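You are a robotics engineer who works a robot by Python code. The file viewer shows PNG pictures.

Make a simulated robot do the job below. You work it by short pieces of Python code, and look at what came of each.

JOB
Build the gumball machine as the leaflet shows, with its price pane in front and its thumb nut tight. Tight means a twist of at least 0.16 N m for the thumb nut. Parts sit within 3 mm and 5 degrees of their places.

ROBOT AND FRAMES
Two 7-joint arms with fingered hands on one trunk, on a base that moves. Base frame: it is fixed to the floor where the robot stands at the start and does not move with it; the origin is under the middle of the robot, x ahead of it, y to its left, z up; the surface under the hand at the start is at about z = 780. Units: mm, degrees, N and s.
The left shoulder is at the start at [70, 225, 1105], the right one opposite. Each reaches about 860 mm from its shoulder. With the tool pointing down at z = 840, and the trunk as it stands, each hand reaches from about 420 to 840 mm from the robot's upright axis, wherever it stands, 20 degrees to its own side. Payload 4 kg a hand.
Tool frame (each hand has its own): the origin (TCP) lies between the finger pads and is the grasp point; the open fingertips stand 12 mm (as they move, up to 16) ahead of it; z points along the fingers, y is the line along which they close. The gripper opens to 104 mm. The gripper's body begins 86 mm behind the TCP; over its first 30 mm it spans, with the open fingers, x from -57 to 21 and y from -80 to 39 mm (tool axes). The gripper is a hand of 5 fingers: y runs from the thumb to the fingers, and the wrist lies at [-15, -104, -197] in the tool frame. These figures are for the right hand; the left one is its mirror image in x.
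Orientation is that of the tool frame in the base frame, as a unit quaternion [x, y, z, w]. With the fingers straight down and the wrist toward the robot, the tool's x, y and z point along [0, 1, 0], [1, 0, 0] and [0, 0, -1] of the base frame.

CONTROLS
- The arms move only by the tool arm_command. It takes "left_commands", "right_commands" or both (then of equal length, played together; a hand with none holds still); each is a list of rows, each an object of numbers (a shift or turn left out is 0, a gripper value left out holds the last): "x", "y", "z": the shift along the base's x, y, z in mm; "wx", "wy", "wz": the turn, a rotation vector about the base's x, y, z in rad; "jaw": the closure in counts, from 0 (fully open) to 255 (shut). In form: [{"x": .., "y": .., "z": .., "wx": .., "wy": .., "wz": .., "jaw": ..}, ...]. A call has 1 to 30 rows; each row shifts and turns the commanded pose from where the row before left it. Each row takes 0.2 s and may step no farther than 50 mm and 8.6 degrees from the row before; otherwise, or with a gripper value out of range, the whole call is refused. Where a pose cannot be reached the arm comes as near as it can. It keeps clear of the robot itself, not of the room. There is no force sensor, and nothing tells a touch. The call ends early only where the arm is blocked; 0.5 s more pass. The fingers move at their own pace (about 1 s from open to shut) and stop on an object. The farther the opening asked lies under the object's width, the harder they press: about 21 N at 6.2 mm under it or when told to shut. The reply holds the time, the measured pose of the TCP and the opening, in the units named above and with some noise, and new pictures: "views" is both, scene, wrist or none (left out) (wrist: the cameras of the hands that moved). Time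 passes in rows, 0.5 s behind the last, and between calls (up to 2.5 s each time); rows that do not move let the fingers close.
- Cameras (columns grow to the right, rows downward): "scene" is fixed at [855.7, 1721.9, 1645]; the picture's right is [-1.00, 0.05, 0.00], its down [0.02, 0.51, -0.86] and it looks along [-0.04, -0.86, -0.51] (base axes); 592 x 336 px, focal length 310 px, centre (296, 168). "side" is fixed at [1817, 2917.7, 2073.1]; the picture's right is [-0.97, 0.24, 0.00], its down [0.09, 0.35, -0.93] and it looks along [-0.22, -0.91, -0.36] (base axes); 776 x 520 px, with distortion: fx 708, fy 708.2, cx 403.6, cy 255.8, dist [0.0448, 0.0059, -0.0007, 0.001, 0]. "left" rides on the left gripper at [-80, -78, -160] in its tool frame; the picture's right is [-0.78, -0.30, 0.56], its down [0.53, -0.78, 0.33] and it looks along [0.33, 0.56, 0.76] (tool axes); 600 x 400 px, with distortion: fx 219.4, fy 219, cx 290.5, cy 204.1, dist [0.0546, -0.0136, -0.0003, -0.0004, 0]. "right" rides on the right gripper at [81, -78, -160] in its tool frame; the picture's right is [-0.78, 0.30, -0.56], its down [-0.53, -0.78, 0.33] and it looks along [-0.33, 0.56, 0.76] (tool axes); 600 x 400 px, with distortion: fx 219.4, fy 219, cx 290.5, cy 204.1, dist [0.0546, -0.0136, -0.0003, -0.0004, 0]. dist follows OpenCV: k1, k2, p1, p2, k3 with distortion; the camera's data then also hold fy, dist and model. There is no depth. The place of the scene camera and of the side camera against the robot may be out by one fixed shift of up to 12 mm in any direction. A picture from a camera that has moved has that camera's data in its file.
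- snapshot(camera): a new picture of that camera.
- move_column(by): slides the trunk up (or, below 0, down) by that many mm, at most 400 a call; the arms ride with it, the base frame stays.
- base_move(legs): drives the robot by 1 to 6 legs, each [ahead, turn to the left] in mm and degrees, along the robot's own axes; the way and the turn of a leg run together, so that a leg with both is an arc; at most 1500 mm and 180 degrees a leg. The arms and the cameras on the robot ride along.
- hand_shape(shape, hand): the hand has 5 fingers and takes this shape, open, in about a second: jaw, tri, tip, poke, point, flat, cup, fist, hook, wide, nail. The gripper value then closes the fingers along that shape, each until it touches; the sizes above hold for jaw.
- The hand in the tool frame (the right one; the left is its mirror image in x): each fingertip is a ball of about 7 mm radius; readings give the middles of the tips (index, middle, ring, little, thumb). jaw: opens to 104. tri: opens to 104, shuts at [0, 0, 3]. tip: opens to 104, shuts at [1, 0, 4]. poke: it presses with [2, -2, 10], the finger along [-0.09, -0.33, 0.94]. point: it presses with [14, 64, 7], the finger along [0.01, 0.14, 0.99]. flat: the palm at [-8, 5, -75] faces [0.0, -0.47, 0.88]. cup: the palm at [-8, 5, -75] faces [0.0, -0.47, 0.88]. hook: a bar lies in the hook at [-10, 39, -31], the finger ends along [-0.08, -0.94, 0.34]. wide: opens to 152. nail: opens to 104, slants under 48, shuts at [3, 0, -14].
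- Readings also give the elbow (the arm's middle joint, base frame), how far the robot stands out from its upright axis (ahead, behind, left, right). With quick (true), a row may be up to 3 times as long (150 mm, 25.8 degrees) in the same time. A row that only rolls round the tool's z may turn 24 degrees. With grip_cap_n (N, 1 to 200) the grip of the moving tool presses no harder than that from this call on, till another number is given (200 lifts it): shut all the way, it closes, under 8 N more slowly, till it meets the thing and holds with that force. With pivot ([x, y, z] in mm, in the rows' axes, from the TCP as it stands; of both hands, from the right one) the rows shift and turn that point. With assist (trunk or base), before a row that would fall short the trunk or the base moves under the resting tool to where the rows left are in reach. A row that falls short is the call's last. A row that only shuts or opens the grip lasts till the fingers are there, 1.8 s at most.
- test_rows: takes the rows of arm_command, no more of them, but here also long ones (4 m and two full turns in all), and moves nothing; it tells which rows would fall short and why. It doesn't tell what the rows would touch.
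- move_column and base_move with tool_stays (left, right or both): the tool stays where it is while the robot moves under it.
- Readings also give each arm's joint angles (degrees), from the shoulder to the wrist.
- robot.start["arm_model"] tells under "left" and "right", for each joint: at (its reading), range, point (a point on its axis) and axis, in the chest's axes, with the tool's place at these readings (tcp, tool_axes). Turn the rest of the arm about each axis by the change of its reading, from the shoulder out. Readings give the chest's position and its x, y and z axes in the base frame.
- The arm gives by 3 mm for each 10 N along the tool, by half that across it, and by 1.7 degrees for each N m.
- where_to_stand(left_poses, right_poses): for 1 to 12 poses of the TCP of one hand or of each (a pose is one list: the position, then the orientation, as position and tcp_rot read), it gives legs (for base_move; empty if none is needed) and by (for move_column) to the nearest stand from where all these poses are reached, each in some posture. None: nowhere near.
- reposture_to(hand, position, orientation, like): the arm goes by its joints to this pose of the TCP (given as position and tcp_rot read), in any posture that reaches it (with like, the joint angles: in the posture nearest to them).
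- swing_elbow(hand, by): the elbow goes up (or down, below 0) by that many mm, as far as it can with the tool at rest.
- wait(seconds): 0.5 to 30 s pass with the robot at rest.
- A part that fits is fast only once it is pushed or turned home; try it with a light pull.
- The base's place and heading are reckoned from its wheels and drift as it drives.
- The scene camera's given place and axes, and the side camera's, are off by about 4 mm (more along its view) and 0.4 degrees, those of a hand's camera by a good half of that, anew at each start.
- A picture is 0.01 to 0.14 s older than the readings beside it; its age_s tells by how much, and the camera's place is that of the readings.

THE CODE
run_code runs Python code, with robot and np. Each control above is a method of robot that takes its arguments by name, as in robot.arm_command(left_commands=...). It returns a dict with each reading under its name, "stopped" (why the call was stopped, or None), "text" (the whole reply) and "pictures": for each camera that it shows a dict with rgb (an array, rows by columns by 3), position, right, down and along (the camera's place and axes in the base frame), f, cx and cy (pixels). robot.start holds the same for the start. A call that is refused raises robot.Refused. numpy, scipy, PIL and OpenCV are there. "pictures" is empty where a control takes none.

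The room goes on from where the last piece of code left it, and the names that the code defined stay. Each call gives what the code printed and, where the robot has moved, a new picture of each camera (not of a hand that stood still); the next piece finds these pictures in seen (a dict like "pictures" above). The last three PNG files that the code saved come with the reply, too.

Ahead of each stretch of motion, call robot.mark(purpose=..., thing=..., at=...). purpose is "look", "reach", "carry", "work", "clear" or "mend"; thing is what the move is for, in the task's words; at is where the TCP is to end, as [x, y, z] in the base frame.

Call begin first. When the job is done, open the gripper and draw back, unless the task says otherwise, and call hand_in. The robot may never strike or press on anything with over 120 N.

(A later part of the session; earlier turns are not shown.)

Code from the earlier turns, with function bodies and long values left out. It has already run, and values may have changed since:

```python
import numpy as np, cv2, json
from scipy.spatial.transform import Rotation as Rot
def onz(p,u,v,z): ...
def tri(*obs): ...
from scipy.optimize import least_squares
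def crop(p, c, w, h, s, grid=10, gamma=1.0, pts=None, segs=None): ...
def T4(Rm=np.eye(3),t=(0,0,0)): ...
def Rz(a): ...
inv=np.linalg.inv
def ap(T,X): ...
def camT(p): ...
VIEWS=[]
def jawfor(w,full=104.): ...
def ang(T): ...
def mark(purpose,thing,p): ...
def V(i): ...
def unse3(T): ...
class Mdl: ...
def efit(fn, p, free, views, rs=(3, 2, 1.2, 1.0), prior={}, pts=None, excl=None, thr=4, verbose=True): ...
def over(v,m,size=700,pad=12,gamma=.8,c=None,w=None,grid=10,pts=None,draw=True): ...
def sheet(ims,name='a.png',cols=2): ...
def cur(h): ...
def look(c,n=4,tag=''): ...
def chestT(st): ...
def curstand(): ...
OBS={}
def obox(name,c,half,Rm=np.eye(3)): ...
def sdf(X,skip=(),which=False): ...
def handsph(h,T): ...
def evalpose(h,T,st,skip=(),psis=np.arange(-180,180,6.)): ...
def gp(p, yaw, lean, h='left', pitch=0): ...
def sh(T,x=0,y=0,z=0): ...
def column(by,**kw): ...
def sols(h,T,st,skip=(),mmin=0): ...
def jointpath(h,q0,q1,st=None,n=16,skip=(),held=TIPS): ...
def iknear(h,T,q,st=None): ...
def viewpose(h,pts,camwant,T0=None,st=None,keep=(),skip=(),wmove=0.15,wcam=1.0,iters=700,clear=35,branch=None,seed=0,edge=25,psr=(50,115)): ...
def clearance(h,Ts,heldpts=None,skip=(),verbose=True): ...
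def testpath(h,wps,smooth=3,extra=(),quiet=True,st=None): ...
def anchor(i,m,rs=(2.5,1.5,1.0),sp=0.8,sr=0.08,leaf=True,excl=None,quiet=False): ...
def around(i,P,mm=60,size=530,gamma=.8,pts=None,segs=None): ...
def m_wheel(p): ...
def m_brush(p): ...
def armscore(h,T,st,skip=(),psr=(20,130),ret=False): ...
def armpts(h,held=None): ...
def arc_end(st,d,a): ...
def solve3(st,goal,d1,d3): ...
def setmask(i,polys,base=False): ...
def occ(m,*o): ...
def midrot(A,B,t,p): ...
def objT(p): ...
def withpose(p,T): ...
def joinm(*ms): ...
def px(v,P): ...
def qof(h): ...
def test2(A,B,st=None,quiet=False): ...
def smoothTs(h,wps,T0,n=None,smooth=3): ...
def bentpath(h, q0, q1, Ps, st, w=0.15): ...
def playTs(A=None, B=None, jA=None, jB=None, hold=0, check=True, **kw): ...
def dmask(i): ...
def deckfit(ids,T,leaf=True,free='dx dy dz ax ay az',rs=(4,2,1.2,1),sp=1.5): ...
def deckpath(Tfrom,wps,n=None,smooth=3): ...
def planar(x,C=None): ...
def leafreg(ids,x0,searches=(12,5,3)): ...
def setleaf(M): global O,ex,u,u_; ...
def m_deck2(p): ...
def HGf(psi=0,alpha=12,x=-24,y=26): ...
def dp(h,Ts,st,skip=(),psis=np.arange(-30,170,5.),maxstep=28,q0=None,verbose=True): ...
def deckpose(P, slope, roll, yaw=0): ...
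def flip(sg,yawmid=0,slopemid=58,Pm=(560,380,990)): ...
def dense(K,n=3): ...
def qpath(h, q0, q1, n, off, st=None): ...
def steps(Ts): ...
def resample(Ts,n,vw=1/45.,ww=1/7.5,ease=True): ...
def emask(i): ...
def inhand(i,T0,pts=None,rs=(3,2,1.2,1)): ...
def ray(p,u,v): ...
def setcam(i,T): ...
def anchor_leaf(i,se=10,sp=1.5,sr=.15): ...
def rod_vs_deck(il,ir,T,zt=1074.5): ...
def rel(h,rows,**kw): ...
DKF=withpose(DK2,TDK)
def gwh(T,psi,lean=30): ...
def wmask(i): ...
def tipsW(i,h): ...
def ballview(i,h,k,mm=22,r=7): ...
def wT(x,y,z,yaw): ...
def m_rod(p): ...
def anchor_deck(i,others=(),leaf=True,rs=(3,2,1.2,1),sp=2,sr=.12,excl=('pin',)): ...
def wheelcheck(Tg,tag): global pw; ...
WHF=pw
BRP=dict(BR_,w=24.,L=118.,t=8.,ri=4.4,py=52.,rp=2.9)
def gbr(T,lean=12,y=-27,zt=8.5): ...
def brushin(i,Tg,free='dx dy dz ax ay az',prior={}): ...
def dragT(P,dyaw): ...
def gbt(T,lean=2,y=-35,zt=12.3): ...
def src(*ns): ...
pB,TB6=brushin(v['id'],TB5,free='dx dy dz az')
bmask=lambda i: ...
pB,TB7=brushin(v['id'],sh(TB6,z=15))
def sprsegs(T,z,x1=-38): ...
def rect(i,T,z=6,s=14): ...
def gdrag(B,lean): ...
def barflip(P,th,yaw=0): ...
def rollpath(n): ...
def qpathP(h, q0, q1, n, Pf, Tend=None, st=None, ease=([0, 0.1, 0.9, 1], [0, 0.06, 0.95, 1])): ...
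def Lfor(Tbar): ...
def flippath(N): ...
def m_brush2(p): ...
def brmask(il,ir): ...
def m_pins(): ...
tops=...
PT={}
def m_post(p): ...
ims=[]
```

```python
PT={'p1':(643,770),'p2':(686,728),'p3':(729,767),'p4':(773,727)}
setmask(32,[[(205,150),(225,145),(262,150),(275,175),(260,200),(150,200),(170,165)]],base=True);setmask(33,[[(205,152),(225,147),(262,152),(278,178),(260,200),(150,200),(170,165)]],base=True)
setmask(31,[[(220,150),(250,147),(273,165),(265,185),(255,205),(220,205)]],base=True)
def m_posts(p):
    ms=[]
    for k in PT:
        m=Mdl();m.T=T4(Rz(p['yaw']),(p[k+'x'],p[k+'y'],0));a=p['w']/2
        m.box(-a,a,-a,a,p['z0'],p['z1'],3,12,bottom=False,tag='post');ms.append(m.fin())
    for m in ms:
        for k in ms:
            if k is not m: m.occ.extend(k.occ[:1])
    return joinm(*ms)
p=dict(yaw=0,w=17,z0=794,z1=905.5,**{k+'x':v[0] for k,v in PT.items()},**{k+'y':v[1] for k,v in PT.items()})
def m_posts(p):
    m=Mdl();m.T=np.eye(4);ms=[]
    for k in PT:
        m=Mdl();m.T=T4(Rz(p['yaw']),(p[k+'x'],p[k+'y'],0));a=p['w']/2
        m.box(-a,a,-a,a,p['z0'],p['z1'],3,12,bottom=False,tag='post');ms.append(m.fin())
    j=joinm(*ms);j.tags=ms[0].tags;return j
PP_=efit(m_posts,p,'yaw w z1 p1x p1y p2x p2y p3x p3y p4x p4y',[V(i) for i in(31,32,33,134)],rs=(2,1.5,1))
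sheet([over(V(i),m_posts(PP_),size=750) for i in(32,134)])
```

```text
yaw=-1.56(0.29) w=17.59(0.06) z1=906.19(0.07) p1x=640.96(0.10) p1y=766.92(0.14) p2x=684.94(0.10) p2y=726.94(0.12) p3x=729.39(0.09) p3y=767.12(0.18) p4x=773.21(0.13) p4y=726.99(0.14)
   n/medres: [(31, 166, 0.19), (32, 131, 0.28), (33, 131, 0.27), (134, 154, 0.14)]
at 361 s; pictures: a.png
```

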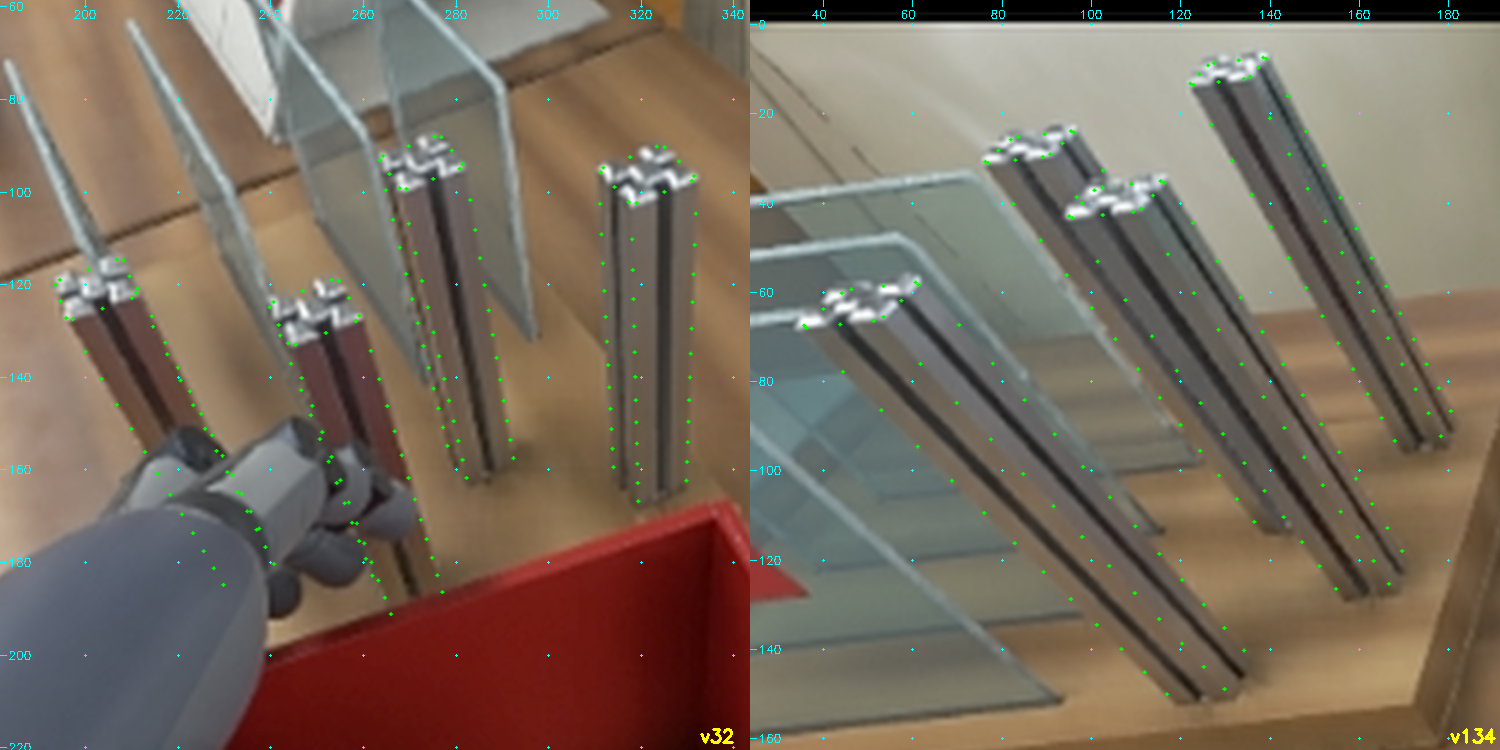

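```python
print(tri((V(32),261,87),(V(134),57,47.5)),tri((V(32),289,77),(V(134),73,33.5)))
print(tri((V(32),297,131),(V(134),124,98)),tri((V(32),273,141),(V(134),116,113)))
for uv in((183,72),(210,64),(235,55),(259.5,46),(231,99)): print(onz(V(32),*uv,892).round(1))
for uv in((15,84),): print(onz(V(134),*uv,892).round(1))
for uv in((93,151),(4,161),(22,141),(38,122.5),(52,106),(176,163),(193,90)): print(onz(V(134),*uv,796).round(1))
sheet([around(i,[820,648,788.],28,size=500) for i in(31,32,134)]+[around(i,[502,366,795.],32,size=500) for i in(134,169,171)],cols=3)
```

```text
(array([730.4, 818.9, 890.2]), [0.1, 0.1]) (array([772.7, 817.4, 890.1]), [0.4, 0.4])
(array([774.3, 816.6, 798.1]), [0.3, 0.3]) (array([727. , 812.7, 800.8]), [0.5, 0.5])
[641.4 933.  892. ]
[685.1 928.9 892. ]
[728.2 929.5 892. ]
[772.  930.2 892. ]
[685.3 814.1 892. ]
[639.6 815.9 892. ]
[645.1 819.2 796. ]
[645. 944. 796.]
[687.2 943.5 796. ]
[732.3 944.  796. ]
[778.7 945.  796. ]
[602.  693.3 796. ]
[779.8 699.2 796. ]
at 361 s; pictures: a.png
```

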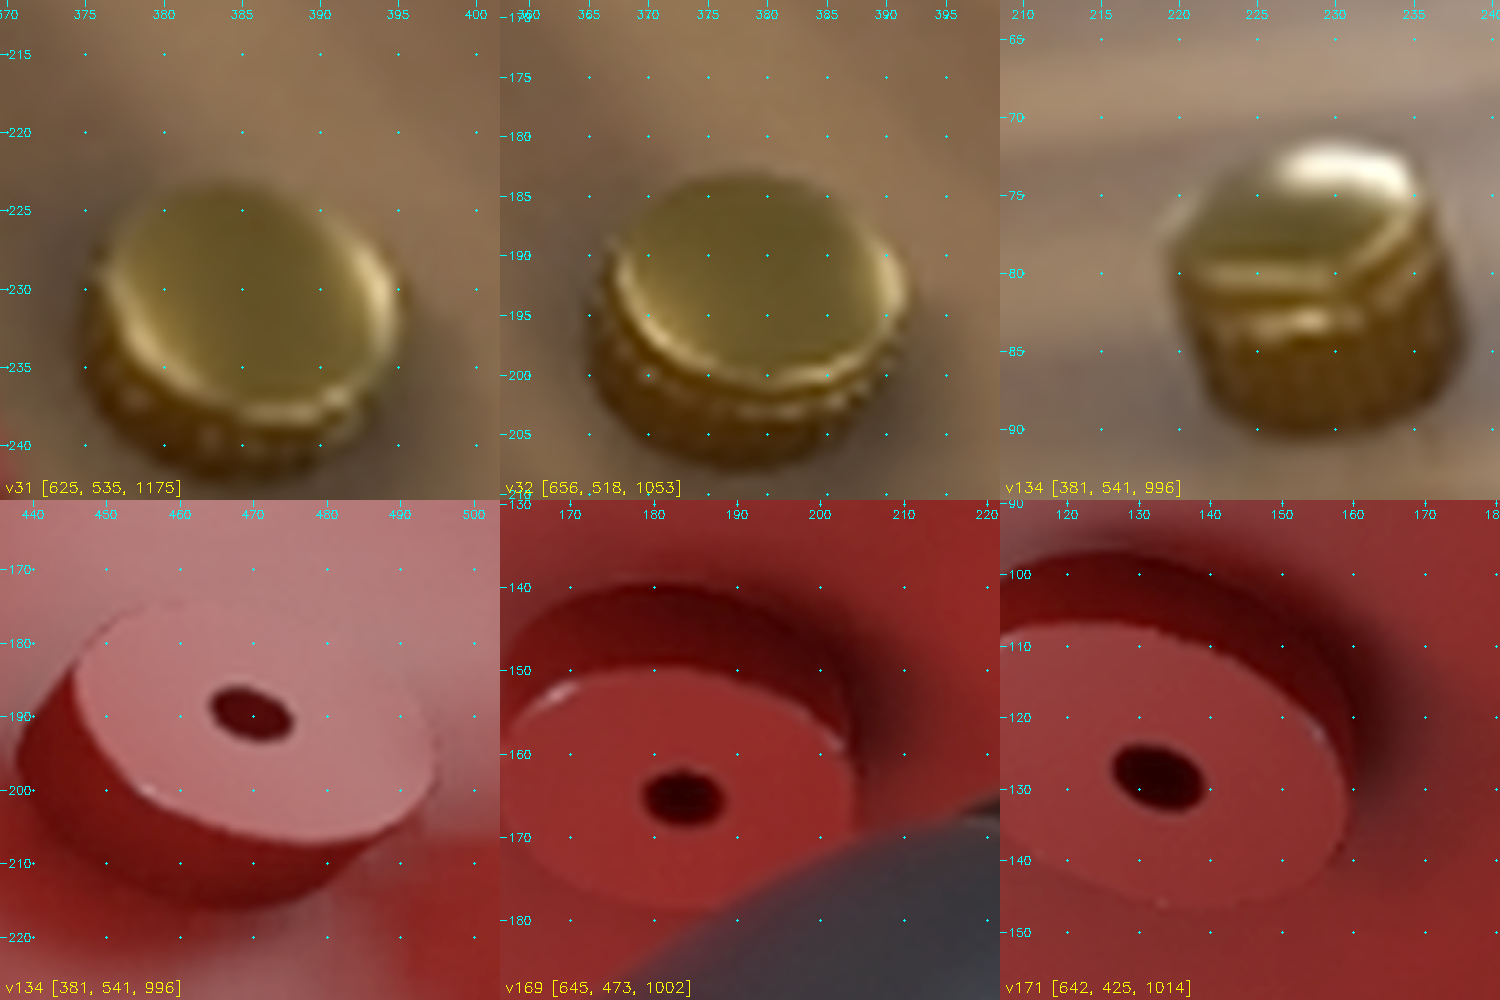

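```python
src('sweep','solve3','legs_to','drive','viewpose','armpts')
for k in('posts','panes','tray','lid','boss','rod','leaflet','foot'): print(k,inv(OBS[k][0])[:3,3].round(0),OBS[k][1])
```

```text
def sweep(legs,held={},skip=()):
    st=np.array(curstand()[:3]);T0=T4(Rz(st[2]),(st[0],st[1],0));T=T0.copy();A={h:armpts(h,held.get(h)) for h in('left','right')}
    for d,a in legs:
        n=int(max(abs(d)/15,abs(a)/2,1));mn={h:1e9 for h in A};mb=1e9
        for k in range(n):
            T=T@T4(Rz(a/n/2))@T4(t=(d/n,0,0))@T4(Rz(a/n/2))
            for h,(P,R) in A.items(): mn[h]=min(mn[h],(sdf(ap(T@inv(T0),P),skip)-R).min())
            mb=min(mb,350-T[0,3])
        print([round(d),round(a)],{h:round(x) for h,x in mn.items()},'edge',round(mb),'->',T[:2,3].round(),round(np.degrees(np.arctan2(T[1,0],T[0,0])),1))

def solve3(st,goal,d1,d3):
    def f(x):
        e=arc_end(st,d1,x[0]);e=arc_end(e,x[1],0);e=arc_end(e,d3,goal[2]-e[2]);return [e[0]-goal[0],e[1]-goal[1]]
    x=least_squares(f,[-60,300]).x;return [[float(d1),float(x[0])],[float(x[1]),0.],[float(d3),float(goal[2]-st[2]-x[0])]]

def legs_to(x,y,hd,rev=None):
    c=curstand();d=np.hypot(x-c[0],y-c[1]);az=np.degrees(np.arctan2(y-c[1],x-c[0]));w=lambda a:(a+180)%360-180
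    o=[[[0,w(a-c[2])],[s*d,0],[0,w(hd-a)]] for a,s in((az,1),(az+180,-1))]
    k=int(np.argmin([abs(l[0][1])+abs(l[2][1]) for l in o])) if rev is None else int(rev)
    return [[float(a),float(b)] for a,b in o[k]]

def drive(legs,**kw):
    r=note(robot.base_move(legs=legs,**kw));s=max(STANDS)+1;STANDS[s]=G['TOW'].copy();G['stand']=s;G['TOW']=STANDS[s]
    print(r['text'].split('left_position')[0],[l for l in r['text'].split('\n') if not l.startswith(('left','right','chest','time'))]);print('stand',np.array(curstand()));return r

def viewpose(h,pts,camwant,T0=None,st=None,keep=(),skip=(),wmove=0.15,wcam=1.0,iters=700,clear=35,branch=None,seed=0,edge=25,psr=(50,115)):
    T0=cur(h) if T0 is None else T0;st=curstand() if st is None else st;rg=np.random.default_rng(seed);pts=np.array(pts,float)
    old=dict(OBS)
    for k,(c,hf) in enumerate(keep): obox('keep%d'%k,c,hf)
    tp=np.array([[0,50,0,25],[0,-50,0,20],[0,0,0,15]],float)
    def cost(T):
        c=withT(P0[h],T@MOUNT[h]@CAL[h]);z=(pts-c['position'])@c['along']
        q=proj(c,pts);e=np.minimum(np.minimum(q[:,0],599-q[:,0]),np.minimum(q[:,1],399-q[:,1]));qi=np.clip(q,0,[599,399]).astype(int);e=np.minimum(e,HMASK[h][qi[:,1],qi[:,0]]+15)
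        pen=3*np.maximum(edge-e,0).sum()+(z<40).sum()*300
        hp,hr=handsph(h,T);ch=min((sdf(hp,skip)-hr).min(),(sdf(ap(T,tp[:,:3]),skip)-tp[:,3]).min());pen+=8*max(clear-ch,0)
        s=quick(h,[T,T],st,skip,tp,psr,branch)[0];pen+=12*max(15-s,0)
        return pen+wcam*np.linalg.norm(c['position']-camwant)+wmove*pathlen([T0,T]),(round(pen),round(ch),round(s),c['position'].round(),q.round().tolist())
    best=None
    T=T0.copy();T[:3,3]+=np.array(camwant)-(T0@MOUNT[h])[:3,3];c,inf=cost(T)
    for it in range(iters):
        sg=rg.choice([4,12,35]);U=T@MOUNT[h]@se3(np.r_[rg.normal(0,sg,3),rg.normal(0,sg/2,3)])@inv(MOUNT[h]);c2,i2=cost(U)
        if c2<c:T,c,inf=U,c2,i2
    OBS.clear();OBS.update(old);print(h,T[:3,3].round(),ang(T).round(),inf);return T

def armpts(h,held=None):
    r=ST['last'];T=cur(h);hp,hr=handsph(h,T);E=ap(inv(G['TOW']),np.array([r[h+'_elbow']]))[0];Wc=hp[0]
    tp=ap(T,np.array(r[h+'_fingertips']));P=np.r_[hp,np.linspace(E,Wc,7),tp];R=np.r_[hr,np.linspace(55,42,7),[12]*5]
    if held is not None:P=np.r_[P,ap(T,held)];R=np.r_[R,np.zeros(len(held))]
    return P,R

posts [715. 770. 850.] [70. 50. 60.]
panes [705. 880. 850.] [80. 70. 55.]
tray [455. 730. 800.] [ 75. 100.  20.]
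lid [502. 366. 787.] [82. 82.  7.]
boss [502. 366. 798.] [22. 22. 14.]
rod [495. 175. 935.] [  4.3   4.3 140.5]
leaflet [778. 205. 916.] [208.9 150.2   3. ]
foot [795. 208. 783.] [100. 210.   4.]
at 361 s; pictures: none, as the robot has not moved
```

```python
PT={'p1':(641,767),'p2':(685,727),'p3':(729.3,767),'p4':(773.2,727)}
SOCK={'FL':(428.5,240.4),'FR':(428.5,108.4),'BL':(560.5,240.4),'BR':(560.5,108.4)}
obox('brush',(494.5,174.5,954),(13,60,9))
def tasks(py,my):
    L=[('p1',gp((641,767,890),py,0)),('p4',gp((773,727,890),py,0)),('p4up',gp((773,727,1050),py,0)),('g1',gp((641,878,872),0,0)),('g4',gp((773,878,872),0,0)),('g4up',gp((773,878,1040),0,0))]
    L+=[(k,gp((*v,1015),my,0)) for k,v in SOCK.items()]
    L+=[('F',gp((428.5,174,1013),0,0)),('Fup',gp((428.5,174,1135),0,0)),('B',gp((560.5,174,1013),0,20)),('Bup',gp((560.5,174,1135),0,20)),('Lf',gp((494,240,1013),-90,0)),('Lup',gp((494,240,1135),-90,0)),('R',gp((494,108,1013),-90,0)),('Rup',gp((494,108,1135),-90,0)),('nut',gp((820,648,795),0,0)),('nutm',gp((495,175,1075),-40,0))]
    return L
sk=('posts','panes','rod','brush','bench')
res=[]
for (x,y,hd) in [(95,330,0),(95,300,-10),(95,360,-25),(95,390,-45),(95,420,-45),(95,440,-60),(95,250,10)]:
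  for z in(1200,1300,1400):
    s=[armscore('left',T,(x,y,hd,z),skip=sk) for n,T in tasks(0,0)]
    print((x,y,hd,z),int(min(s)),[int(v) for v in s])
print([n for n,T in tasks(0,0)])
```

```text
(95, 330, 0, 1200) -99 [45, 45, 48, 53, 19, 25, 15, -99, 23, 0, 5, 8, 23, 24, 34, 39, 16, 16, 29, 23]
(95, 330, 0, 1300) -99 [55, 37, 48, 44, -99, 24, 13, -99, 23, 1, 5, 5, 24, 24, 37, 35, 16, 16, 1, 22]
(95, 330, 0, 1400) -99 [49, 18, 43, 28, -99, 14, 14, 0, 24, 0, 9, 5, 24, 24, 38, 36, 15, 16, -99, 23]
(95, 300, -10, 1200) 8 [44, 50, 52, 52, 21, 27, 8, 8, 24, 17, 16, 21, 24, 28, 22, 27, 34, 34, 38, 22]
(95, 300, -10, 1300) -99 [53, 42, 52, 43, -99, 26, 11, 8, 27, 17, 13, 17, 28, 24, 24, 22, 34, 34, 21, 20]
(95, 300, -10, 1400) -99 [50, 26, 47, 26, -99, 16, 19, 10, 31, 17, 15, 14, 37, 26, 33, 23, 33, 34, -99, 25]
(95, 360, -25, 1200) 10 [32, 53, 50, 39, 41, 45, 10, 12, 21, 23, 18, 17, 21, 25, 16, 21, 36, 41, 52, 20]
(95, 360, -25, 1300) 12 [41, 55, 50, 48, 31, 45, 12, 12, 24, 23, 16, 20, 25, 21, 18, 16, 38, 36, 39, 18]
(95, 360, -25, 1400) 0 [44, 42, 54, 41, 0, 39, 19, 12, 27, 23, 17, 16, 34, 23, 27, 17, 41, 37, 13, 23]
(95, 390, -45, 1200) 1 [30, 36, 22, 30, 39, 23, 1, 22, 10, 24, 14, 14, 10, 14, 4, 10, 23, 28, 48, 9]
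(95, 390, -45, 1300) 4 [31, 45, 32, 39, 35, 32, 4, 21, 12, 25, 17, 15, 13, 10, 7, 4, 26, 23, 48, 7]
(95, 390, -45, 1400) 5 [30, 45, 40, 40, 12, 42, 14, 21, 21, 28, 18, 16, 23, 12, 16, 5, 34, 24, 28, 13]
(95, 420, -45, 1200) 7 [25, 37, 23, 31, 38, 24, 7, 22, 15, 25, 21, 14, 15, 19, 7, 13, 29, 34, 49, 14]
(95, 420, -45, 1300) 8 [30, 46, 31, 36, 41, 34, 10, 22, 17, 27, 22, 21, 18, 15, 10, 8, 31, 29, 50, 13]
(95, 420, -45, 1400) 9 [30, 45, 39, 36, 23, 42, 17, 21, 24, 29, 19, 22, 28, 17, 19, 9, 39, 30, 31, 18]
(95, 440, -60, 1200) 0 [26, 33, 16, 28, 34, 17, 0, 21, 6, 22, 13, 12, 6, 11, 0, 6, 19, 25, 39, 6]
(95, 440, -60, 1300) 0 [21, 38, 26, 32, 37, 26, 3, 20, 9, 21, 15, 13, 10, 6, 3, 0, 22, 20, 42, 4]
(95, 440, -60, 1400) 1 [21, 37, 35, 33, 17, 37, 12, 20, 18, 27, 17, 14, 20, 9, 13, 1, 30, 21, 32, 10]
(95, 250, 10, 1200) -99 [53, 23, 27, 31, -99, -99, 13, 0, 26, 3, 10, 14, 26, 27, 35, 40, 18, 18, -99, 26]
(95, 250, 10, 1300) -99 [45, 4, 27, 16, -99, -99, 15, 1, 26, 4, 10, 10, 27, 26, 38, 36, 18, 18, -99, 26]
(95, 250, 10, 1400) -99 [30, -99, 19, -99, -99, -99, 20, 6, 27, 4, 13, 9, 27, 27, 39, 37, 17, 18, -99, 27]
['p1', 'p4', 'p4up', 'g1', 'g4', 'g4up', 'FL', 'FR', 'BL', 'BR', 'F', 'Fup', 'B', 'Bup', 'Lf', 'Lup', 'R', 'Rup', 'nut', 'nutm']
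at 361 s; pictures: none, as the robot has not moved
```

```python
def chain_post(k,s,yr,ym,ln): return [gp((*PT[k],890),yr,ln),gp((*PT[k],1050),yr,ln),gp((*SOCK[s],1015),ym,ln)]
def sc(T,st): return armscore('left',T,st,skip=sk,psr=(20,122))
def evalstand(st,ln=15,verbose=False):
    o={}
    for k in('p1','p4'): o[k]=[int(sc(gp((*PT[k],z),0,ln),st)) for z in(890,1000)]
    for s,v in SOCK.items(): o[s]=[int(sc(gp((*v,1015),y,ln),st)) for y in(0,-90)]
    for k,x in(('g1',641),('g4',773)): o[k]=[int(sc(gp((x,878,z),0,ln),st)) for z in(872,1030)]
    for k,P,y in(('F',(428.5,174),0),('B',(560.5,174),0),('L',(494,240),-90),('R',(494,108),-90)): o[k]=[int(sc(gp((*P,z),y,ln),st)) for z in(1013,1135)]
    m=min(max(v) if k in SOCK else min(v) for k,v in o.items())
    return m,o
out=[]
for x in(60,95):
  for y,hd in[(320,-15),(350,-15),(380,-15),(350,-25),(390,-25),(430,-25),(400,-35),(440,-35),(450,-45)]:
    for z in(1230,1320):
        m,o=evalstand((x,y,hd,z));out.append((m,(x,y,hd,z),o))
for r in sorted(out,key=lambda r:-r[0])[:8]: print(r)
```

```text
(23, (60, 440, -35, 1320), {'p1': [40, 35], 'p4': [50, 49], 'FL': [15, 25], 'FR': [22, 44], 'BL': [26, 49], 'BR': [34, 44], 'g1': [44, 31], 'g4': [23, 41], 'F': [25, 23], 'B': [34, 33], 'L': [36, 32], 'R': [45, 46]})
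(22, (60, 430, -25, 1230), {'p1': [38, 32], 'p4': [55, 56], 'FL': [16, 29], 'FR': [15, 32], 'BL': [29, 54], 'BR': [24, 30], 'g1': [44, 31], 'g4': [33, 41], 'F': [22, 25], 'B': [33, 33], 'L': [40, 43], 'R': [32, 32]})
(21, (60, 390, -25, 1230), {'p1': [42, 36], 'p4': [51, 56], 'FL': [8, 23], 'FR': [19, 39], 'BL': [23, 49], 'BR': [30, 38], 'g1': [43, 30], 'g4': [23, 33], 'F': [21, 23], 'B': [34, 36], 'L': [35, 37], 'R': [40, 39]})
(21, (60, 440, -35, 1230), {'p1': [36, 29], 'p4': [50, 41], 'FL': [10, 21], 'FR': [23, 45], 'BL': [22, 45], 'BR': [34, 45], 'g1': [37, 25], 'g4': [36, 39], 'F': [23, 22], 'B': [34, 35], 'L': [32, 35], 'R': [46, 45]})
(21, (95, 440, -35, 1320), {'p1': [35, 29], 'p4': [51, 43], 'FL': [13, 21], 'FR': [18, 42], 'BL': [22, 42], 'BR': [32, 45], 'g1': [42, 29], 'g4': [33, 41], 'F': [21, 22], 'B': [31, 30], 'L': [30, 26], 'R': [44, 46]})
(19, (95, 390, -25, 1320), {'p1': [43, 36], 'p4': [50, 55], 'FL': [11, 22], 'FR': [16, 37], 'BL': [22, 45], 'BR': [28, 38], 'g1': [46, 35], 'g4': [19, 39], 'F': [19, 19], 'B': [32, 30], 'L': [32, 28], 'R': [39, 40]})
(18, (60, 430, -25, 1320), {'p1': [47, 37], 'p4': [46, 56], 'FL': [20, 33], 'FR': [15, 31], 'BL': [33, 52], 'BR': [24, 28], 'g1': [49, 37], 'g4': [18, 38], 'F': [21, 22], 'B': [33, 34], 'L': [44, 40], 'R': [31, 33]})
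(18, (95, 350, -15, 1230), {'p1': [46, 40], 'p4': [50, 55], 'FL': [5, 21], 'FR': [12, 32], 'BL': [20, 47], 'BR': [23, 31], 'g1': [48, 40], 'g4': [19, 30], 'F': [18, 20], 'B': [31, 33], 'L': [33, 35], 'R': [32, 32]})
at 361 s; pictures: none, as the robot has not moved
```

```python
SL=(65,430,-30,1270)
for nm,T in(('p1',gp((641,767,890),0,15)),('p4',gp((773,727,890),0,15)),('g4',gp((773,878,872),0,15)),('mid',gp((640,500,1080),-45,15)),('FL',gp((428.5,240,1015),-90,15)),('BR',gp((560,108,1015),-90,15)),('F',gp((428.5,174,1013),0,15)),('B',gp((560,174,1013),0,20))):
    print(nm);sols('left',T,SL,skip=sk,mmin=8)
pts=[(*v,z) for v in SOCK.values() for z in(915,1040)]
keep=[((485,220,1260),(225,190,165)),((495,175,935),(100,100,160))]
for seed,cw in enumerate([(270,110,1060),(300,30,1060),(380,-40,1060)]):
    T=viewpose('right',pts,np.array(cw),T0=gp((420,-20,1000),0,20,'right'),st=SL,keep=keep,iters=900,seed=seed,wmove=.03,branch=None,clear=25)
    globals()['OB%d'%seed]=T;sols('right',T,SL,mmin=8)
```

```text
p1
  ps -24..84 best 36 s=41 [-20, 26, 53, 103, 52, -73, -4] hand 115
  ps 66..132 best 132 s=40 [56, 107, -105, 103, 30, -4, 88] hand 115
  ps 138..138 best 138 s=18 [40, 106, -93, 103, -32, -5, 154] hand 115
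  ps -12..12 best 0 s=17 [5, 13, 69, 103, -147, 93, 155] hand 115
  ps 84..84 best 84 s=11 [-55, 51, 43, 103, -112, 40, -161] hand 115
  ps 84..132 best 126 s=32 [70, 108, -115, 103, -121, 8, -124] hand 115
  ps 138..144 best 144 s=41 [23, 106, -81, 103, 121, 8, 5] hand 115
p4
  ps -24..114 best 114 s=60 [-5, 87, -27, 81, 88, -18, 29] hand 213
  ps 120..120 best 120 s=24 [86, 88, -123, 81, 93, -14, 29] hand 213
  ps 126..138 best 138 s=16 [-50, 103, -1, 81, 144, -3, -9] hand 213
  ps 144..144 best 144 s=15 [-51, 106, -5, 81, -139, -4, -81] hand 213
  ps 0..0 best 0 s=10 [18, 23, 52, 81, -153, 80, 162] hand 213
  ps 72..114 best 114 s=21 [-5, 87, -27, 81, -92, 18, -151] hand 213
  ps 120..120 best 120 s=21 [86, 88, -123, 81, -87, 14, -151] hand 213
  ps 126..132 best 132 s=11 [-51, 99, 5, 81, -69, 7, -161] hand 213
  ps 144..144 best 144 s=15 [-51, 106, -5, 81, 41, 4, 99] hand 213
g4
  ps -24..120 best -6 s=38 [22, 40, 66, 50, 29, -76, -40] hand 177
  ps -12..138 best 132 s=38 [36, 85, -82, 50, -10, 28, 130] hand 177
mid
  ps 24..132 best 54 s=29 [10, 60, 10, 115, 79, -82, 12] hand 200
  ps 132..144 best 138 s=18 [-15, 129, -14, 115, -15, 16, 144] hand 200
FL
  ps 18..126 best 42 s=25 [37, 26, -40, 119, 65, -86, 8] hand 74
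  ps 72..126 best 108 s=14 [101, 39, -116, 119, -90, 30, -158] hand 74
BR
  ps 0..126 best 90 s=39 [84, 20, -92, 71, 108, -50, -13] hand 105
  ps 0..30 best 12 s=15 [49, -4, -19, 71, -134, 93, 157] hand 105
  ps 102..138 best 120 s=21 [100, 15, -122, 71, -36, 36, 151] hand 105
F
  ps 90..138 best 108 s=22 [98, 7, -110, 117, 55, -91, 150] hand 84
  ps 90..144 best 114 s=24 [103, 5, -114, 117, -122, 87, -27] hand 84
B
  ps 6..138 best 102 s=35 [93, 24, -107, 109, 45, -79, 132] hand 84
  ps 66..138 best 108 s=31 [98, 22, -113, 109, -133, 75, -44] hand 84
right [308.  70. 916.] [-23.  10.  43.] (0, 28, 18, array([ 196.,   79., 1076.]), [[129.0, 194.0], [26.0, 74.0], [241.0, 173.0], [202.0, 50.0], [154.0, 140.0], [95.0, 43.0], [237.0, 126.0], [209.0, 28.0]])
  ps 6..114 best 12 s=18 [-18, 2, 22, 126, 58, -73, -3] hand 137
  ps 54..90 best 66 s=18 [-26, 48, -3, 126, -120, 30, -152] hand 137
  ps 108..120 best 114 s=18 [51, 79, -102, 126, 134, 18, -21] hand 137
right [444.  26. 942.] [20. 36. 33.] (0, 25, 17, array([ 287.,   -3., 1054.]), [[80.0, 227.0], [29.0, 87.0], [198.0, 256.0], [183.0, 110.0], [176.0, 186.0], [162.0, 96.0], [255.0, 202.0], [258.0, 109.0]])
  ps -24..84 best 48 s=53 [13, 37, -17, 91, 107, -48, -38] hand 91
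  ps 108..126 best 120 s=22 [81, 56, -125, 91, -133, -32, -120] hand 91
  ps -24..126 best 84 s=53 [35, 57, -60, 91, -26, 27, 114] hand 91
right [476.   7. 927.] [30. 20. 31.] (0, 28, 18, array([ 359.,  -52., 1071.]), [[97.0, 169.0], [30.0, 28.0], [171.0, 224.0], [123.0, 66.0], [199.0, 141.0], [184.0, 39.0], [264.0, 174.0], [271.0, 64.0]])
  ps -18..96 best 60 s=50 [42, 38, -44, 67, 114, -64, -45] hand 119
  ps -18..132 best 96 s=54 [66, 45, -90, 67, -27, 49, 118] hand 119
at 361 s; pictures: none, as the robot has not moved
```

```python
best=[]
for seed,cw in enumerate([(255,60,1075),(245,75,1070)]):
    T=viewpose('right',pts,np.array(cw),T0=OB1,st=SL,keep=keep,iters=1500,seed=seed+5,wmove=.01,branch=-1,clear=25,psr=(20,90));best.append(T);sols('right',T,SL,mmin=8)
st0=curstand();print(st0)
for d1,d3 in((-200,100),(-260,150),(-120,60)):
    legs=solve3(st0[:3],SL[:3],d1,d3);print(legs)
```

```text
Traceback (most recent call last):
  File "code315", line 3, in <module>
    T=viewpose('right',pts,np.array(cw),T0=OB1,st=SL,keep=keep,iters=1500,seed=seed+5,wmove=.01,branch=-1,clear=25,psr=(20,90));best.append(T);sols('right',T,SL,mmin=8)
  File "code66", line 21, in viewpose
    T=T0.copy();T[:3,3]+=np.array(camwant)-(T0@MOUNT[h])[:3,3];c,inf=cost(T)
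                                                                     ~~~~^^^
  File "code66", line 18, in cost
    s=quick(h,[T,T],st,skip,tp,psr,branch)[0];pen+=12*max(15-s,0)
      ~~~~~^^^^^^^^^^^^^^^^^^^^^^^^^^^^^^^
  File "code34", line 13, in quick
    m=margin(Q).reshape(4,-1);m=m[list(branch)].max(0) if branch else m.max(0);E=E[:len(ps)]
                                  ~~~~^^^^^^^^
TypeError: 'int' object is not iterable
at 361 s; pictures: none, as the robot has not moved
```

```python
for k in [k for k in OBS if k.startswith('keep')]: del OBS[k]
best=[]
for seed,cw in enumerate([(255,60,1075),(245,75,1070)]):
    T=viewpose('right',pts,np.array(cw),T0=OB1,st=SL,keep=keep,iters=1500,seed=seed+5,wmove=.01,clear=25,psr=(20,90));best.append(T);sols('right',T,SL,mmin=8)
st0=curstand();print(st0)
for d1,d3 in((-200,100),(-260,150),(-120,60)):
    legs=solve3(st0[:3],SL[:3],d1,d3);print(legs)
```

```text
right [412.  26. 983.] [10. 47. 17.] (0, 25, 17, array([ 233.,   60., 1053.]), [[28.0, 230.0], [46.0, 80.0], [185.0, 272.0], [222.0, 146.0], [132.0, 198.0], [150.0, 112.0], [222.0, 226.0], [246.0, 148.0]])
  ps -6..72 best 18 s=31 [-5, 13, 11, 113, 82, -53, -43] hand 107
  ps 84..84 best 84 s=23 [12, 64, -43, 113, -140, -9, -149] hand 107
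  ps -6..120 best 18 s=31 [-5, 13, 11, 113, -98, 53, 137] hand 107
right [399.  29. 975.] [ 5. 43. 20.] (0, 25, 17, array([ 228.,   71., 1059.]), [[36.0, 230.0], [34.0, 77.0], [195.0, 261.0], [222.0, 138.0], [129.0, 191.0], [138.0, 100.0], [222.0, 214.0], [241.0, 135.0]])
  ps 0..72 best 18 s=28 [-9, 13, 12, 116, 75, -52, -35] hand 109
  ps 78..78 best 78 s=13 [1, 61, -30, 116, -130, 0, -159] hand 109
  ps 0..72 best 18 s=27 [-9, 13, 12, 116, -105, 52, 145] hand 109
  ps 78..120 best 78 s=28 [1, 61, -30, 116, 50, 0, 21] hand 109
(np.float64(93.8918956579394), np.float64(24.041998611619974), np.float64(12.144839677976107), np.float64(1159.4999999999993))
[[-200.0, -278.4383144242943], [386.4384764816482, 0.0], [100.0, 236.29347474631817]]
[[-260.0, -279.66359921597336], [384.84041360506023, 0.0], [150.0, 237.51875953799725]]
[[-120.0, -278.2884592469556], [394.6230552571714, 0.0], [60.0, 236.1436195689795]]
at 361 s; pictures: none, as the robot has not moved
```

```python
OBR=best[0]
def solve3r(st,goal,d1,d3):
    def f(x):
        e=arc_end(st,d1,x[0]);e=arc_end(e,x[1],0);e=arc_end(e,d3,goal[2]-e[2]);return [e[0]-goal[0],e[1]-goal[1]]
    x=least_squares(f,[-95,-300]).x;return [[float(d1),float(x[0])],[float(x[1]),0.],[float(d3),float(goal[2]-st[2]-x[0])]]
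def sweep2(legs,A,skip=()):
    st=np.array(curstand()[:3]);T0=T4(Rz(st[2]),(st[0],st[1],0));T=T0.copy()
    for d,a in legs:
        n=int(max(abs(d)/15,abs(a)/2,1));mn={h:1e9 for h in A};mb=1e9;xm=1e9
        for k in range(n):
            T=T@T4(Rz(a/n/2))@T4(t=(d/n,0,0))@T4(Rz(a/n/2))
            for h,(P,R) in A.items(): mn[h]=min(mn[h],(sdf(ap(T@inv(T0),P),skip)-R).min())
            mb=min(mb,350-T[0,3]);xm=min(xm,T[0,3])
        print([round(d),round(a)],{h:round(x) for h,x in mn.items()},'edge',round(mb),'xmin',round(xm),'->',T[:2,3].round(),round(np.degrees(np.arctan2(T[1,0],T[0,0])),1))
def armat(h,T,st,qnear):
    e=evalpose(h,T,st);i=((e['Q']-qnear)**2).sum(1).argmin();hp,hr=handsph(h,T)
    return np.r_[hp,np.linspace(e['E'][i],hp[0],7),ap(T,np.array([[0,30,0],[0,-30,0]]))],np.r_[hr,np.linspace(55,42,7),[14,14]]
stU=(*st0[:3],1270)
ORB=chestT(st0)@inv(chestT(SL))@OBR;print(ORB[:3,3],ang(ORB))
PL_,RL_=armpts('left');A={'left':(PL_+[0,0,110],RL_),'right':armat('right',sh(ORB,z=110),stU,np.array([10,40,-20,113,100,-40,-40]))}
for d1,d3 in((-200,100),(-140,90),(-260,150)):
    legs=solve3r(st0[:3],SL[:3],d1,d3);print(np.round(legs,1).tolist());sweep2(legs,A)
Tc=cur('right')
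WR=[(sh(Tc,z=28,y=-12),12,jawfor(48)),(midrot(Tc,ORB,.3,(520,60,1000)),25,jawfor(40)),(ORB,30,jawfor(30))]
ok,Ts=testpath('right',WR,quiet=False);c=clearance('right',Ts,np.array([[0,30,8],[0,-30,8],[-9,30,8]]))
```

```text
[622.2 -42.6 872.7] [52.3 47.1 16.9]
[[-200.0, -110.4], [-378.3, 0.0], [100.0, 68.3]]
[-200, -110] {'left': 3, 'right': 158} edge 260 xmin -32 -> [-31. 140.] -98.3
[-378, 0] {'left': 44, 'right': 595} edge 326 xmin -28 -> [ 24. 515.] -98.3
[100, 68] {'left': -38, 'right': 72} edge 285 xmin 23 -> [ 65. 430.] -30.0
[[-140.0, -105.3], [-403.1, 0.0], [90.0, 63.2]]
[-140, -105] {'left': 18, 'right': 157} edge 259 xmin 2 -> [  2. 103.] -93.2
[-403, 0] {'left': 27, 'right': 556} edge 326 xmin 3 -> [ 24. 505.] -93.2
[90, 63] {'left': -34, 'right': 72} edge 285 xmin 24 -> [ 65. 430.] -30.0
[[-260.0, -112.6], [-386.8, 0.0], [150.0, 70.4]]
[-260, -113] {'left': -14, 'right': 159} edge 261 xmin -66 -> [-64. 177.] -100.4
[-387, 0] {'left': 62, 'right': 628} edge 344 xmin -61 -> [  6. 558.] -100.4
[150, 70] {'left': -44, 'right': 72} edge 285 xmin 4 -> [ 65. 430.] -30.0
right right hand would fall short: row 8, 9 (row 8: joint 4 at its end (1 is at the shoulder); short by 23.0 mm and 6.0 degrees; another posture of the arm reaches the last pose; with assist the robot looks for a place from which the rows are in reach)
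hand [16, 18, 22, 26, 38, 57, 69, 81, 89, 100, 109, 122, 122, 98, 81, 75]
held [10, 13, 15, 16, 17, 20, 39, 57, 73, 74, 79, 91, 106, 86, 72, 66]
at 361 s; pictures: scene, side
```

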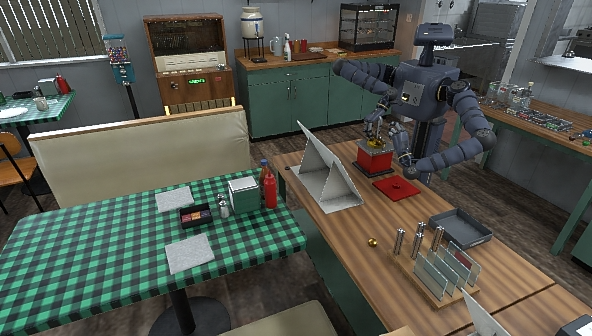

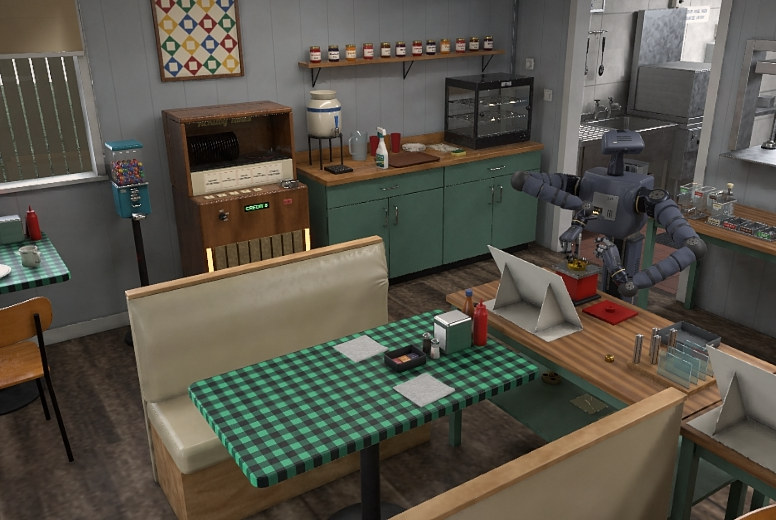

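```python
LT=gp((560,560,1130),-10,15);LTB=chestT(st0)@inv(chestT(SL))@LT;print(LTB[:3,3],ang(LTB));sols('left',LTB,st0,mmin=8)
ql=iknear('left',LTB,np.array([10,50,10,115,70,-80,10]));print(ql)
print(jointpath('left',qof('left'),ql))
A={'left':armat('left',sh(LTB,z=110),stU,ql),'right':armat('right',sh(ORB,z=110),stU,np.array([10,40,-20,113,100,-40,-40]))}
legs=solve3r(st0[:3],SL[:3],-140,90);sweep2(legs,A)
WR=[(sh(Tc,z=26,y=-12),12,jawfor(48)),(midrot(Tc,ORB,.12,(545,70,992)),25,jawfor(40)),(midrot(Tc,ORB,.5,(615,5,945)),30,jawfor(34)),(ORB,30,jawfor(30))]
ok,Ts=testpath('right',WR,quiet=False);c=clearance('right',Ts,np.array([[0,30,8],[0,-30,8],[-9,30,8]]))
print(dp('right',Ts[::2],list(st0),q0=np.array(qof('right')),skip=('brush','rod','dpR','wheel','deck')))
```

```text
[ 373.7  452.6 1019.5] [ 32.1   0.  -15. ]
[   1.5   49.    38.3  143.1   64.  -110.3   47.1]
[([495, 268, 1041], 57), ([531, 249, 1059], 55), ([564, 239, 1078], 67), ([593, 237, 1095], 90), ([617, 242, 1109], 112), ([635, 252, 1119], 124), ([646, 266, 1126], 134), ([650, 283, 1128], 144), ([647, 301, 1125], 154), ([636, 321, 1119], 162), ([618, 341, 1110], 170), ([594, 362, 1097], 177), ([562, 382, 1082], 175), ([524, 401, 1066], 175), ([480, 420, 1050], 183), ([429, 437, 1034], 197), ([374, 453, 1020], 208)]
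[-140, -105] {'left': -51, 'right': 157} edge 259 xmin 2 -> [  2. 103.] -93.2
[-403, 0] {'left': -53, 'right': 556} edge 326 xmin 3 -> [ 24. 505.] -93.2
[90, 63] {'left': 42, 'right': 72} edge 285 xmin 24 -> [ 65. 430.] -30.0
right every row is in reach
hand [16, 18, 22, 27, 40, 51, 60, 70, 79, 95, 108, 118, 131, 121, 98, 81, 75]
held [10, 13, 15, 15, 13, 16, 32, 49, 67, 74, 87, 103, 116, 104, 85, 71, 66]
(np.float64(-99.0), [([71, 13, -77, 126, -143, 114, -72], 70, 0), ([72, 14, -76, 127, -141, 115, -72], 70, 0), ([73, 17, -73, 129, -139, 115, -74], 70, 0), ([71, 27, -70, 133, -141, 109, -82], 70, 6), ([59, 38, -61, 137, -150, 95, -96], 65, 7), ([41, 51, -50, 135, -156, 69, -108], 65, 7), ([23, 59, -41, 130, -161, 38, -116], 70, 3), ([8, 61, -33, 120, -158, 8, -130], 75, 5), ([8, 62, -36, 113, -164, -7, -127], 80, 0)])
at 361 s; pictures: scene, side
```

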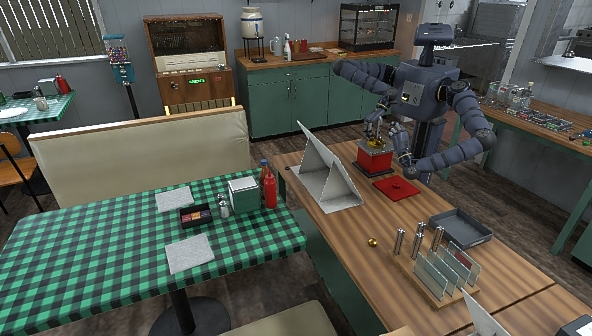

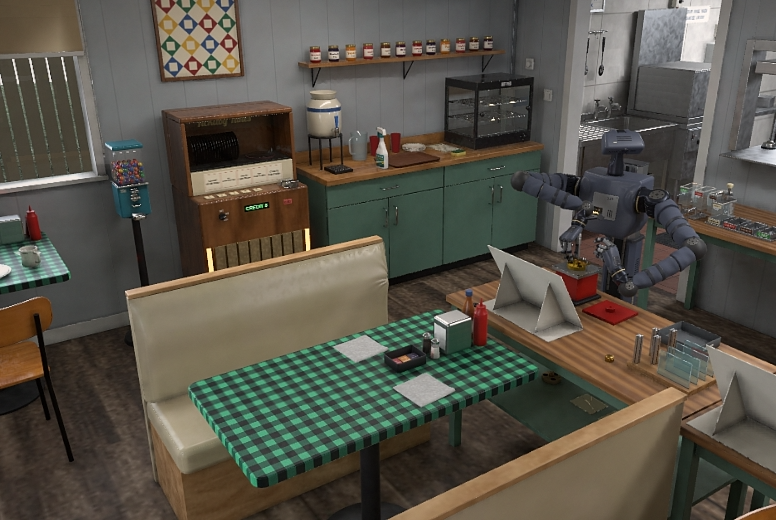

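```python
SL=(62,435,-33,1310);dz=SL[3]-st0[3];stU=(*st0[:3],SL[3])
print(evalstand(SL));sols('right',OBR,SL,mmin=8)
ORB=chestT(st0)@inv(chestT(SL))@OBR;print(ORB[:3,3],ang(ORB))
Rout=sh(Tc,z=42,y=-35,x=12)
qr0=iknear('right',Rout,np.array(qof('right')));qr=iknear('right',ORB,np.array([0,25,0,105,92,-45,-45]));print(qr0,qr)
print(jointpath('right',qr0,qr))
for P,yw,ln in(((660,520,1130),-40,20),((690,560,1120),-30,20),((680,600,1110),-20,25)):
    LT=gp(P,yw,ln);LTB=chestT(st0)@inv(chestT(SL))@LT;print(LTB[:3,3],ang(LTB));sols('left',LTB,st0,mmin=8)
    ql=iknear('left',LTB,np.array([20,75,-20,105,90,-55,20]));print(ql)
    print(jointpath('left',qof('left'),ql,n=8))
    A={'left':armat('left',sh(LTB,z=dz),stU,ql),'right':armat('right',sh(ORB,z=dz),stU,qr)}
    legs=solve3r(st0[:3],SL[:3],-140,90);sweep2(legs,A)
```

```text
(24, {'p1': [41, 34], 'p4': [51, 49], 'FL': [14, 25], 'FR': [21, 42], 'BL': [26, 49], 'BR': [32, 42], 'g1': [45, 32], 'g4': [24, 41], 'F': [24, 24], 'B': [33, 33], 'L': [36, 33], 'R': [43, 44]})
  ps -6..66 best 30 s=40 [-3, 23, -2, 104, 93, -41, -52] hand 107
  ps 84..90 best 84 s=19 [22, 59, -56, 104, -145, -13, -146] hand 107
  ps -6..126 best 30 s=40 [-3, 23, -2, 104, -87, 41, 128] hand 107
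[630.6 -16.2 832.7] [55.3 47.1 16.9]
[ 109.6   21.1 -101.4  130.1   63.4  -87.7  125.9] [ -3.4  21.   -0.3 103.9  91.9 -42.2 -52.2]
[([508, 108, 998], 13), ([479, 131, 988], 4), ([454, 152, 986], 4), ([434, 169, 989], 8), ([420, 183, 996], 12), ([413, 194, 1004], 1), ([414, 202, 1014], -9), ([422, 207, 1021], -15), ([438, 207, 1026], -5), ([459, 203, 1025], -7), ([486, 193, 1019], -7), ([515, 178, 1005], -6), ([546, 156, 984], 21), ([575, 126, 955], 12), ([600, 87, 919], 11), ([620, 40, 878], 61), ([631, -16, 833], 31)]
[455.4 507.9 979.5] [  5.1   0.  -20. ]
  ps 24..84 best 54 s=33 [1, 62, 23, 111, 83, -81, 12] hand 190
  ps 84..84 best 84 s=19 [132, 97, -128, 111, 100, -55, 12] hand 190
  ps 90..90 best 90 s=33 [90, 96, -90, 111, 103, -50, 11] hand 190
  ps 96..126 best 96 s=33 [48, 97, -52, 111, 108, -46, 9] hand 190
  ps 126..144 best 132 s=21 [-4, 123, -23, 111, -20, 23, 151] hand 190
[ 27.2 100.8 -34.9 111.3 112.9 -40.8   6.2]
[([495, 268, 1041], 57), ([558, 309, 1055], 103), ([605, 371, 1055], 133), ([628, 437, 1041], 140), ([627, 494, 1021], 158), ([605, 530, 999], 171), ([567, 543, 982], 165), ([516, 534, 975], 160), ([455, 508, 980], 173)]
[-140, -105] {'left': 105, 'right': 144} edge 259 xmin 2 -> [  2. 103.] -93.0
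[-410, 0] {'left': 134, 'right': 534} edge 327 xmin 2 -> [ 23. 512.] -93.0
[90, 60] {'left': 43, 'right': 73} edge 288 xmin 23 -> [ 62. 435.] -33.0
[448.2 557.4 969.5] [ 15.1  -0.  -20. ]
  ps 18..84 best 54 s=36 [-6, 61, 29, 108, 79, -79, 15] hand 167
  ps 78..132 best 90 s=36 [96, 99, -97, 108, 99, -49, 15] hand 167
  ps 66..84 best 72 s=8 [-26, 73, 37, 108, -91, 64, -164] hand 167
  ps 78..84 best 78 s=8 [142, 103, -135, 108, -88, 59, -164] hand 167
  ps 132..144 best 138 s=22 [-5, 125, -29, 108, -8, 19, 143] hand 167
[ 31.2 103.6 -43.1 107.9 112.2 -36.1   9.9]
[([495, 268, 1041], 57), ([557, 312, 1052], 104), ([602, 378, 1048], 127), ([623, 449, 1033], 130), ([620, 513, 1011], 147), ([596, 558, 989], 152), ([556, 580, 972], 140), ([506, 578, 964], 131), ([448, 557, 970], 144)]
[-140, -105] {'left': 130, 'right': 144} edge 259 xmin 2 -> [  2. 103.] -93.0
[-410, 0] {'left': 113, 'right': 534} edge 327 xmin 2 -> [ 23. 512.] -93.0
[90, 60] {'left': 48, 'right': 73} edge 288 xmin 23 -> [ 62. 435.] -33.0
[412.8 578.5 959.5] [ 25.1   0.  -25. ]
  ps 18..78 best 48 s=34 [-14, 54, 42, 110, 76, -81, 18] hand 151
  ps 54..126 best 84 s=34 [114, 108, -112, 110, 95, -51, 21] hand 151
  ps 42..78 best 72 s=13 [-43, 67, 53, 110, -92, 61, -159] hand 151
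  ps 54..102 best 78 s=13 [127, 110, -121, 110, -88, 56, -159] hand 151
  ps 132..144 best 138 s=24 [5, 123, -43, 110, 2, 16, 138] hand 151
[ 37.8 110.8 -57.9 110.3 121.4 -26.5   8.4]
[([495, 268, 1041], 57), ([552, 318, 1051], 106), ([592, 388, 1047], 119), ([608, 463, 1030], 121), ([599, 530, 1006], 136), ([568, 578, 981], 151), ([523, 602, 962], 123), ([470, 601, 954], 115), ([413, 579, 960], 127)]
[-140, -105] {'left': 121, 'right': 144} edge 259 xmin 2 -> [  2. 103.] -93.0
[-410, 0] {'left': 77, 'right': 534} edge 327 xmin 2 -> [ 23. 512.] -93.0
[90, 60] {'left': 37, 'right': 73} edge 288 xmin 23 -> [ 62. 435.] -33.0
at 361 s; pictures: none, as the robot has not moved
```

```python
mark('work','brush bar',sh(cur('right'),z=-1.5))
rel('right',[(0,0,-1.5),(0,0,0)])
mark('clear','brush bar',sh(cur('right'),z=150))
rel('right',[(0,0,.8,jawfor(46))])
vl=look('left',4,'brush done');il=vl['id'];setcam(il,camT(V(183)))
vr=look('right',8,'brush done');ir=vr['id']
column(150)
brmask(il,ir);Tt=T4(t=(494.5,174.5,949.3))
anchor(ir,[occ(m_deck2(DKF),m_brush(withpose(BRP,Tt)),m_wheel(WHF))],rs=(3,2,1.2,1),sp=2,sr=.12,leaf=True,excl=['pin','hole','big'])
pD=efit(m_brush,withpose(BRP,Tt),'dx dy dz ax ay az',[V(il),V(ir)],rs=(2,1.2,1),excl=['hole'],prior=dict(dx=.6,dy=.6));BRF=pD;TBF=objT(pD)
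print(TBF[:3,3],Rot.from_matrix(TBF[:3,:3]).as_euler('ZYX',degrees=True))
v2=look('right',6,'after rise');anchor_deck(v2['id'],[m_brush(BRF),m_wheel(WHF)])
sheet([over(V(v2['id']),joinm(m_brush(pD),m_deck2(DKF)),size=760),crop(V(il),(372,355),80,80,9.5)])
sheet([rect(i,T) for i,T in((157,TB6),(158,TB7),(ir,TBF))],'b.png',cols=1)
```

```text
right W [496.1 143.4 955.4] ypr [1.3 1.7 9.7] w 16.9 q [104.3, 12.6, -104.9, 125.7, 57.8, -88.3, 131.2] elbow [ 532.5 -168.1 1234.4]
right W [496.8 144.1 954.5] ypr [1.4 1.6 9.7] w 45.3 q [104.2, 12.6, -104.9, 125.7, 57.7, -88.2, 131.2] elbow [ 531.4 -164.1 1234.4]
view 189 left brush done
view 190 right brush done
column [  94.9   25.4   12.1 1307. ] [-804.0, 136.0]
anchor 190 n [88] 341 shift W [0.32, -0.2, 0.57] rot [-0.19, 0.01, -0.01] med 0.01
dx=0.32(0.11) dy=-0.10(0.06) dz=0.43(0.04) ax=0.05(0.04) ay=-1.20(0.34) az=0.45(0.14)
   n/medres: [(189, 89, 0.28), (190, 38, 0.11)]
[494.8 174.4 949.7] [ 0.4 -1.2  0. ]
view 191 right after rise
anchor 191 n [114] 435 shift W [0.67, -0.22, -0.43] rot [-0.19, 0.08, -0.01] med 0.01
at 365 s; pictures: scene, right, left, side, a.png, b.png
```

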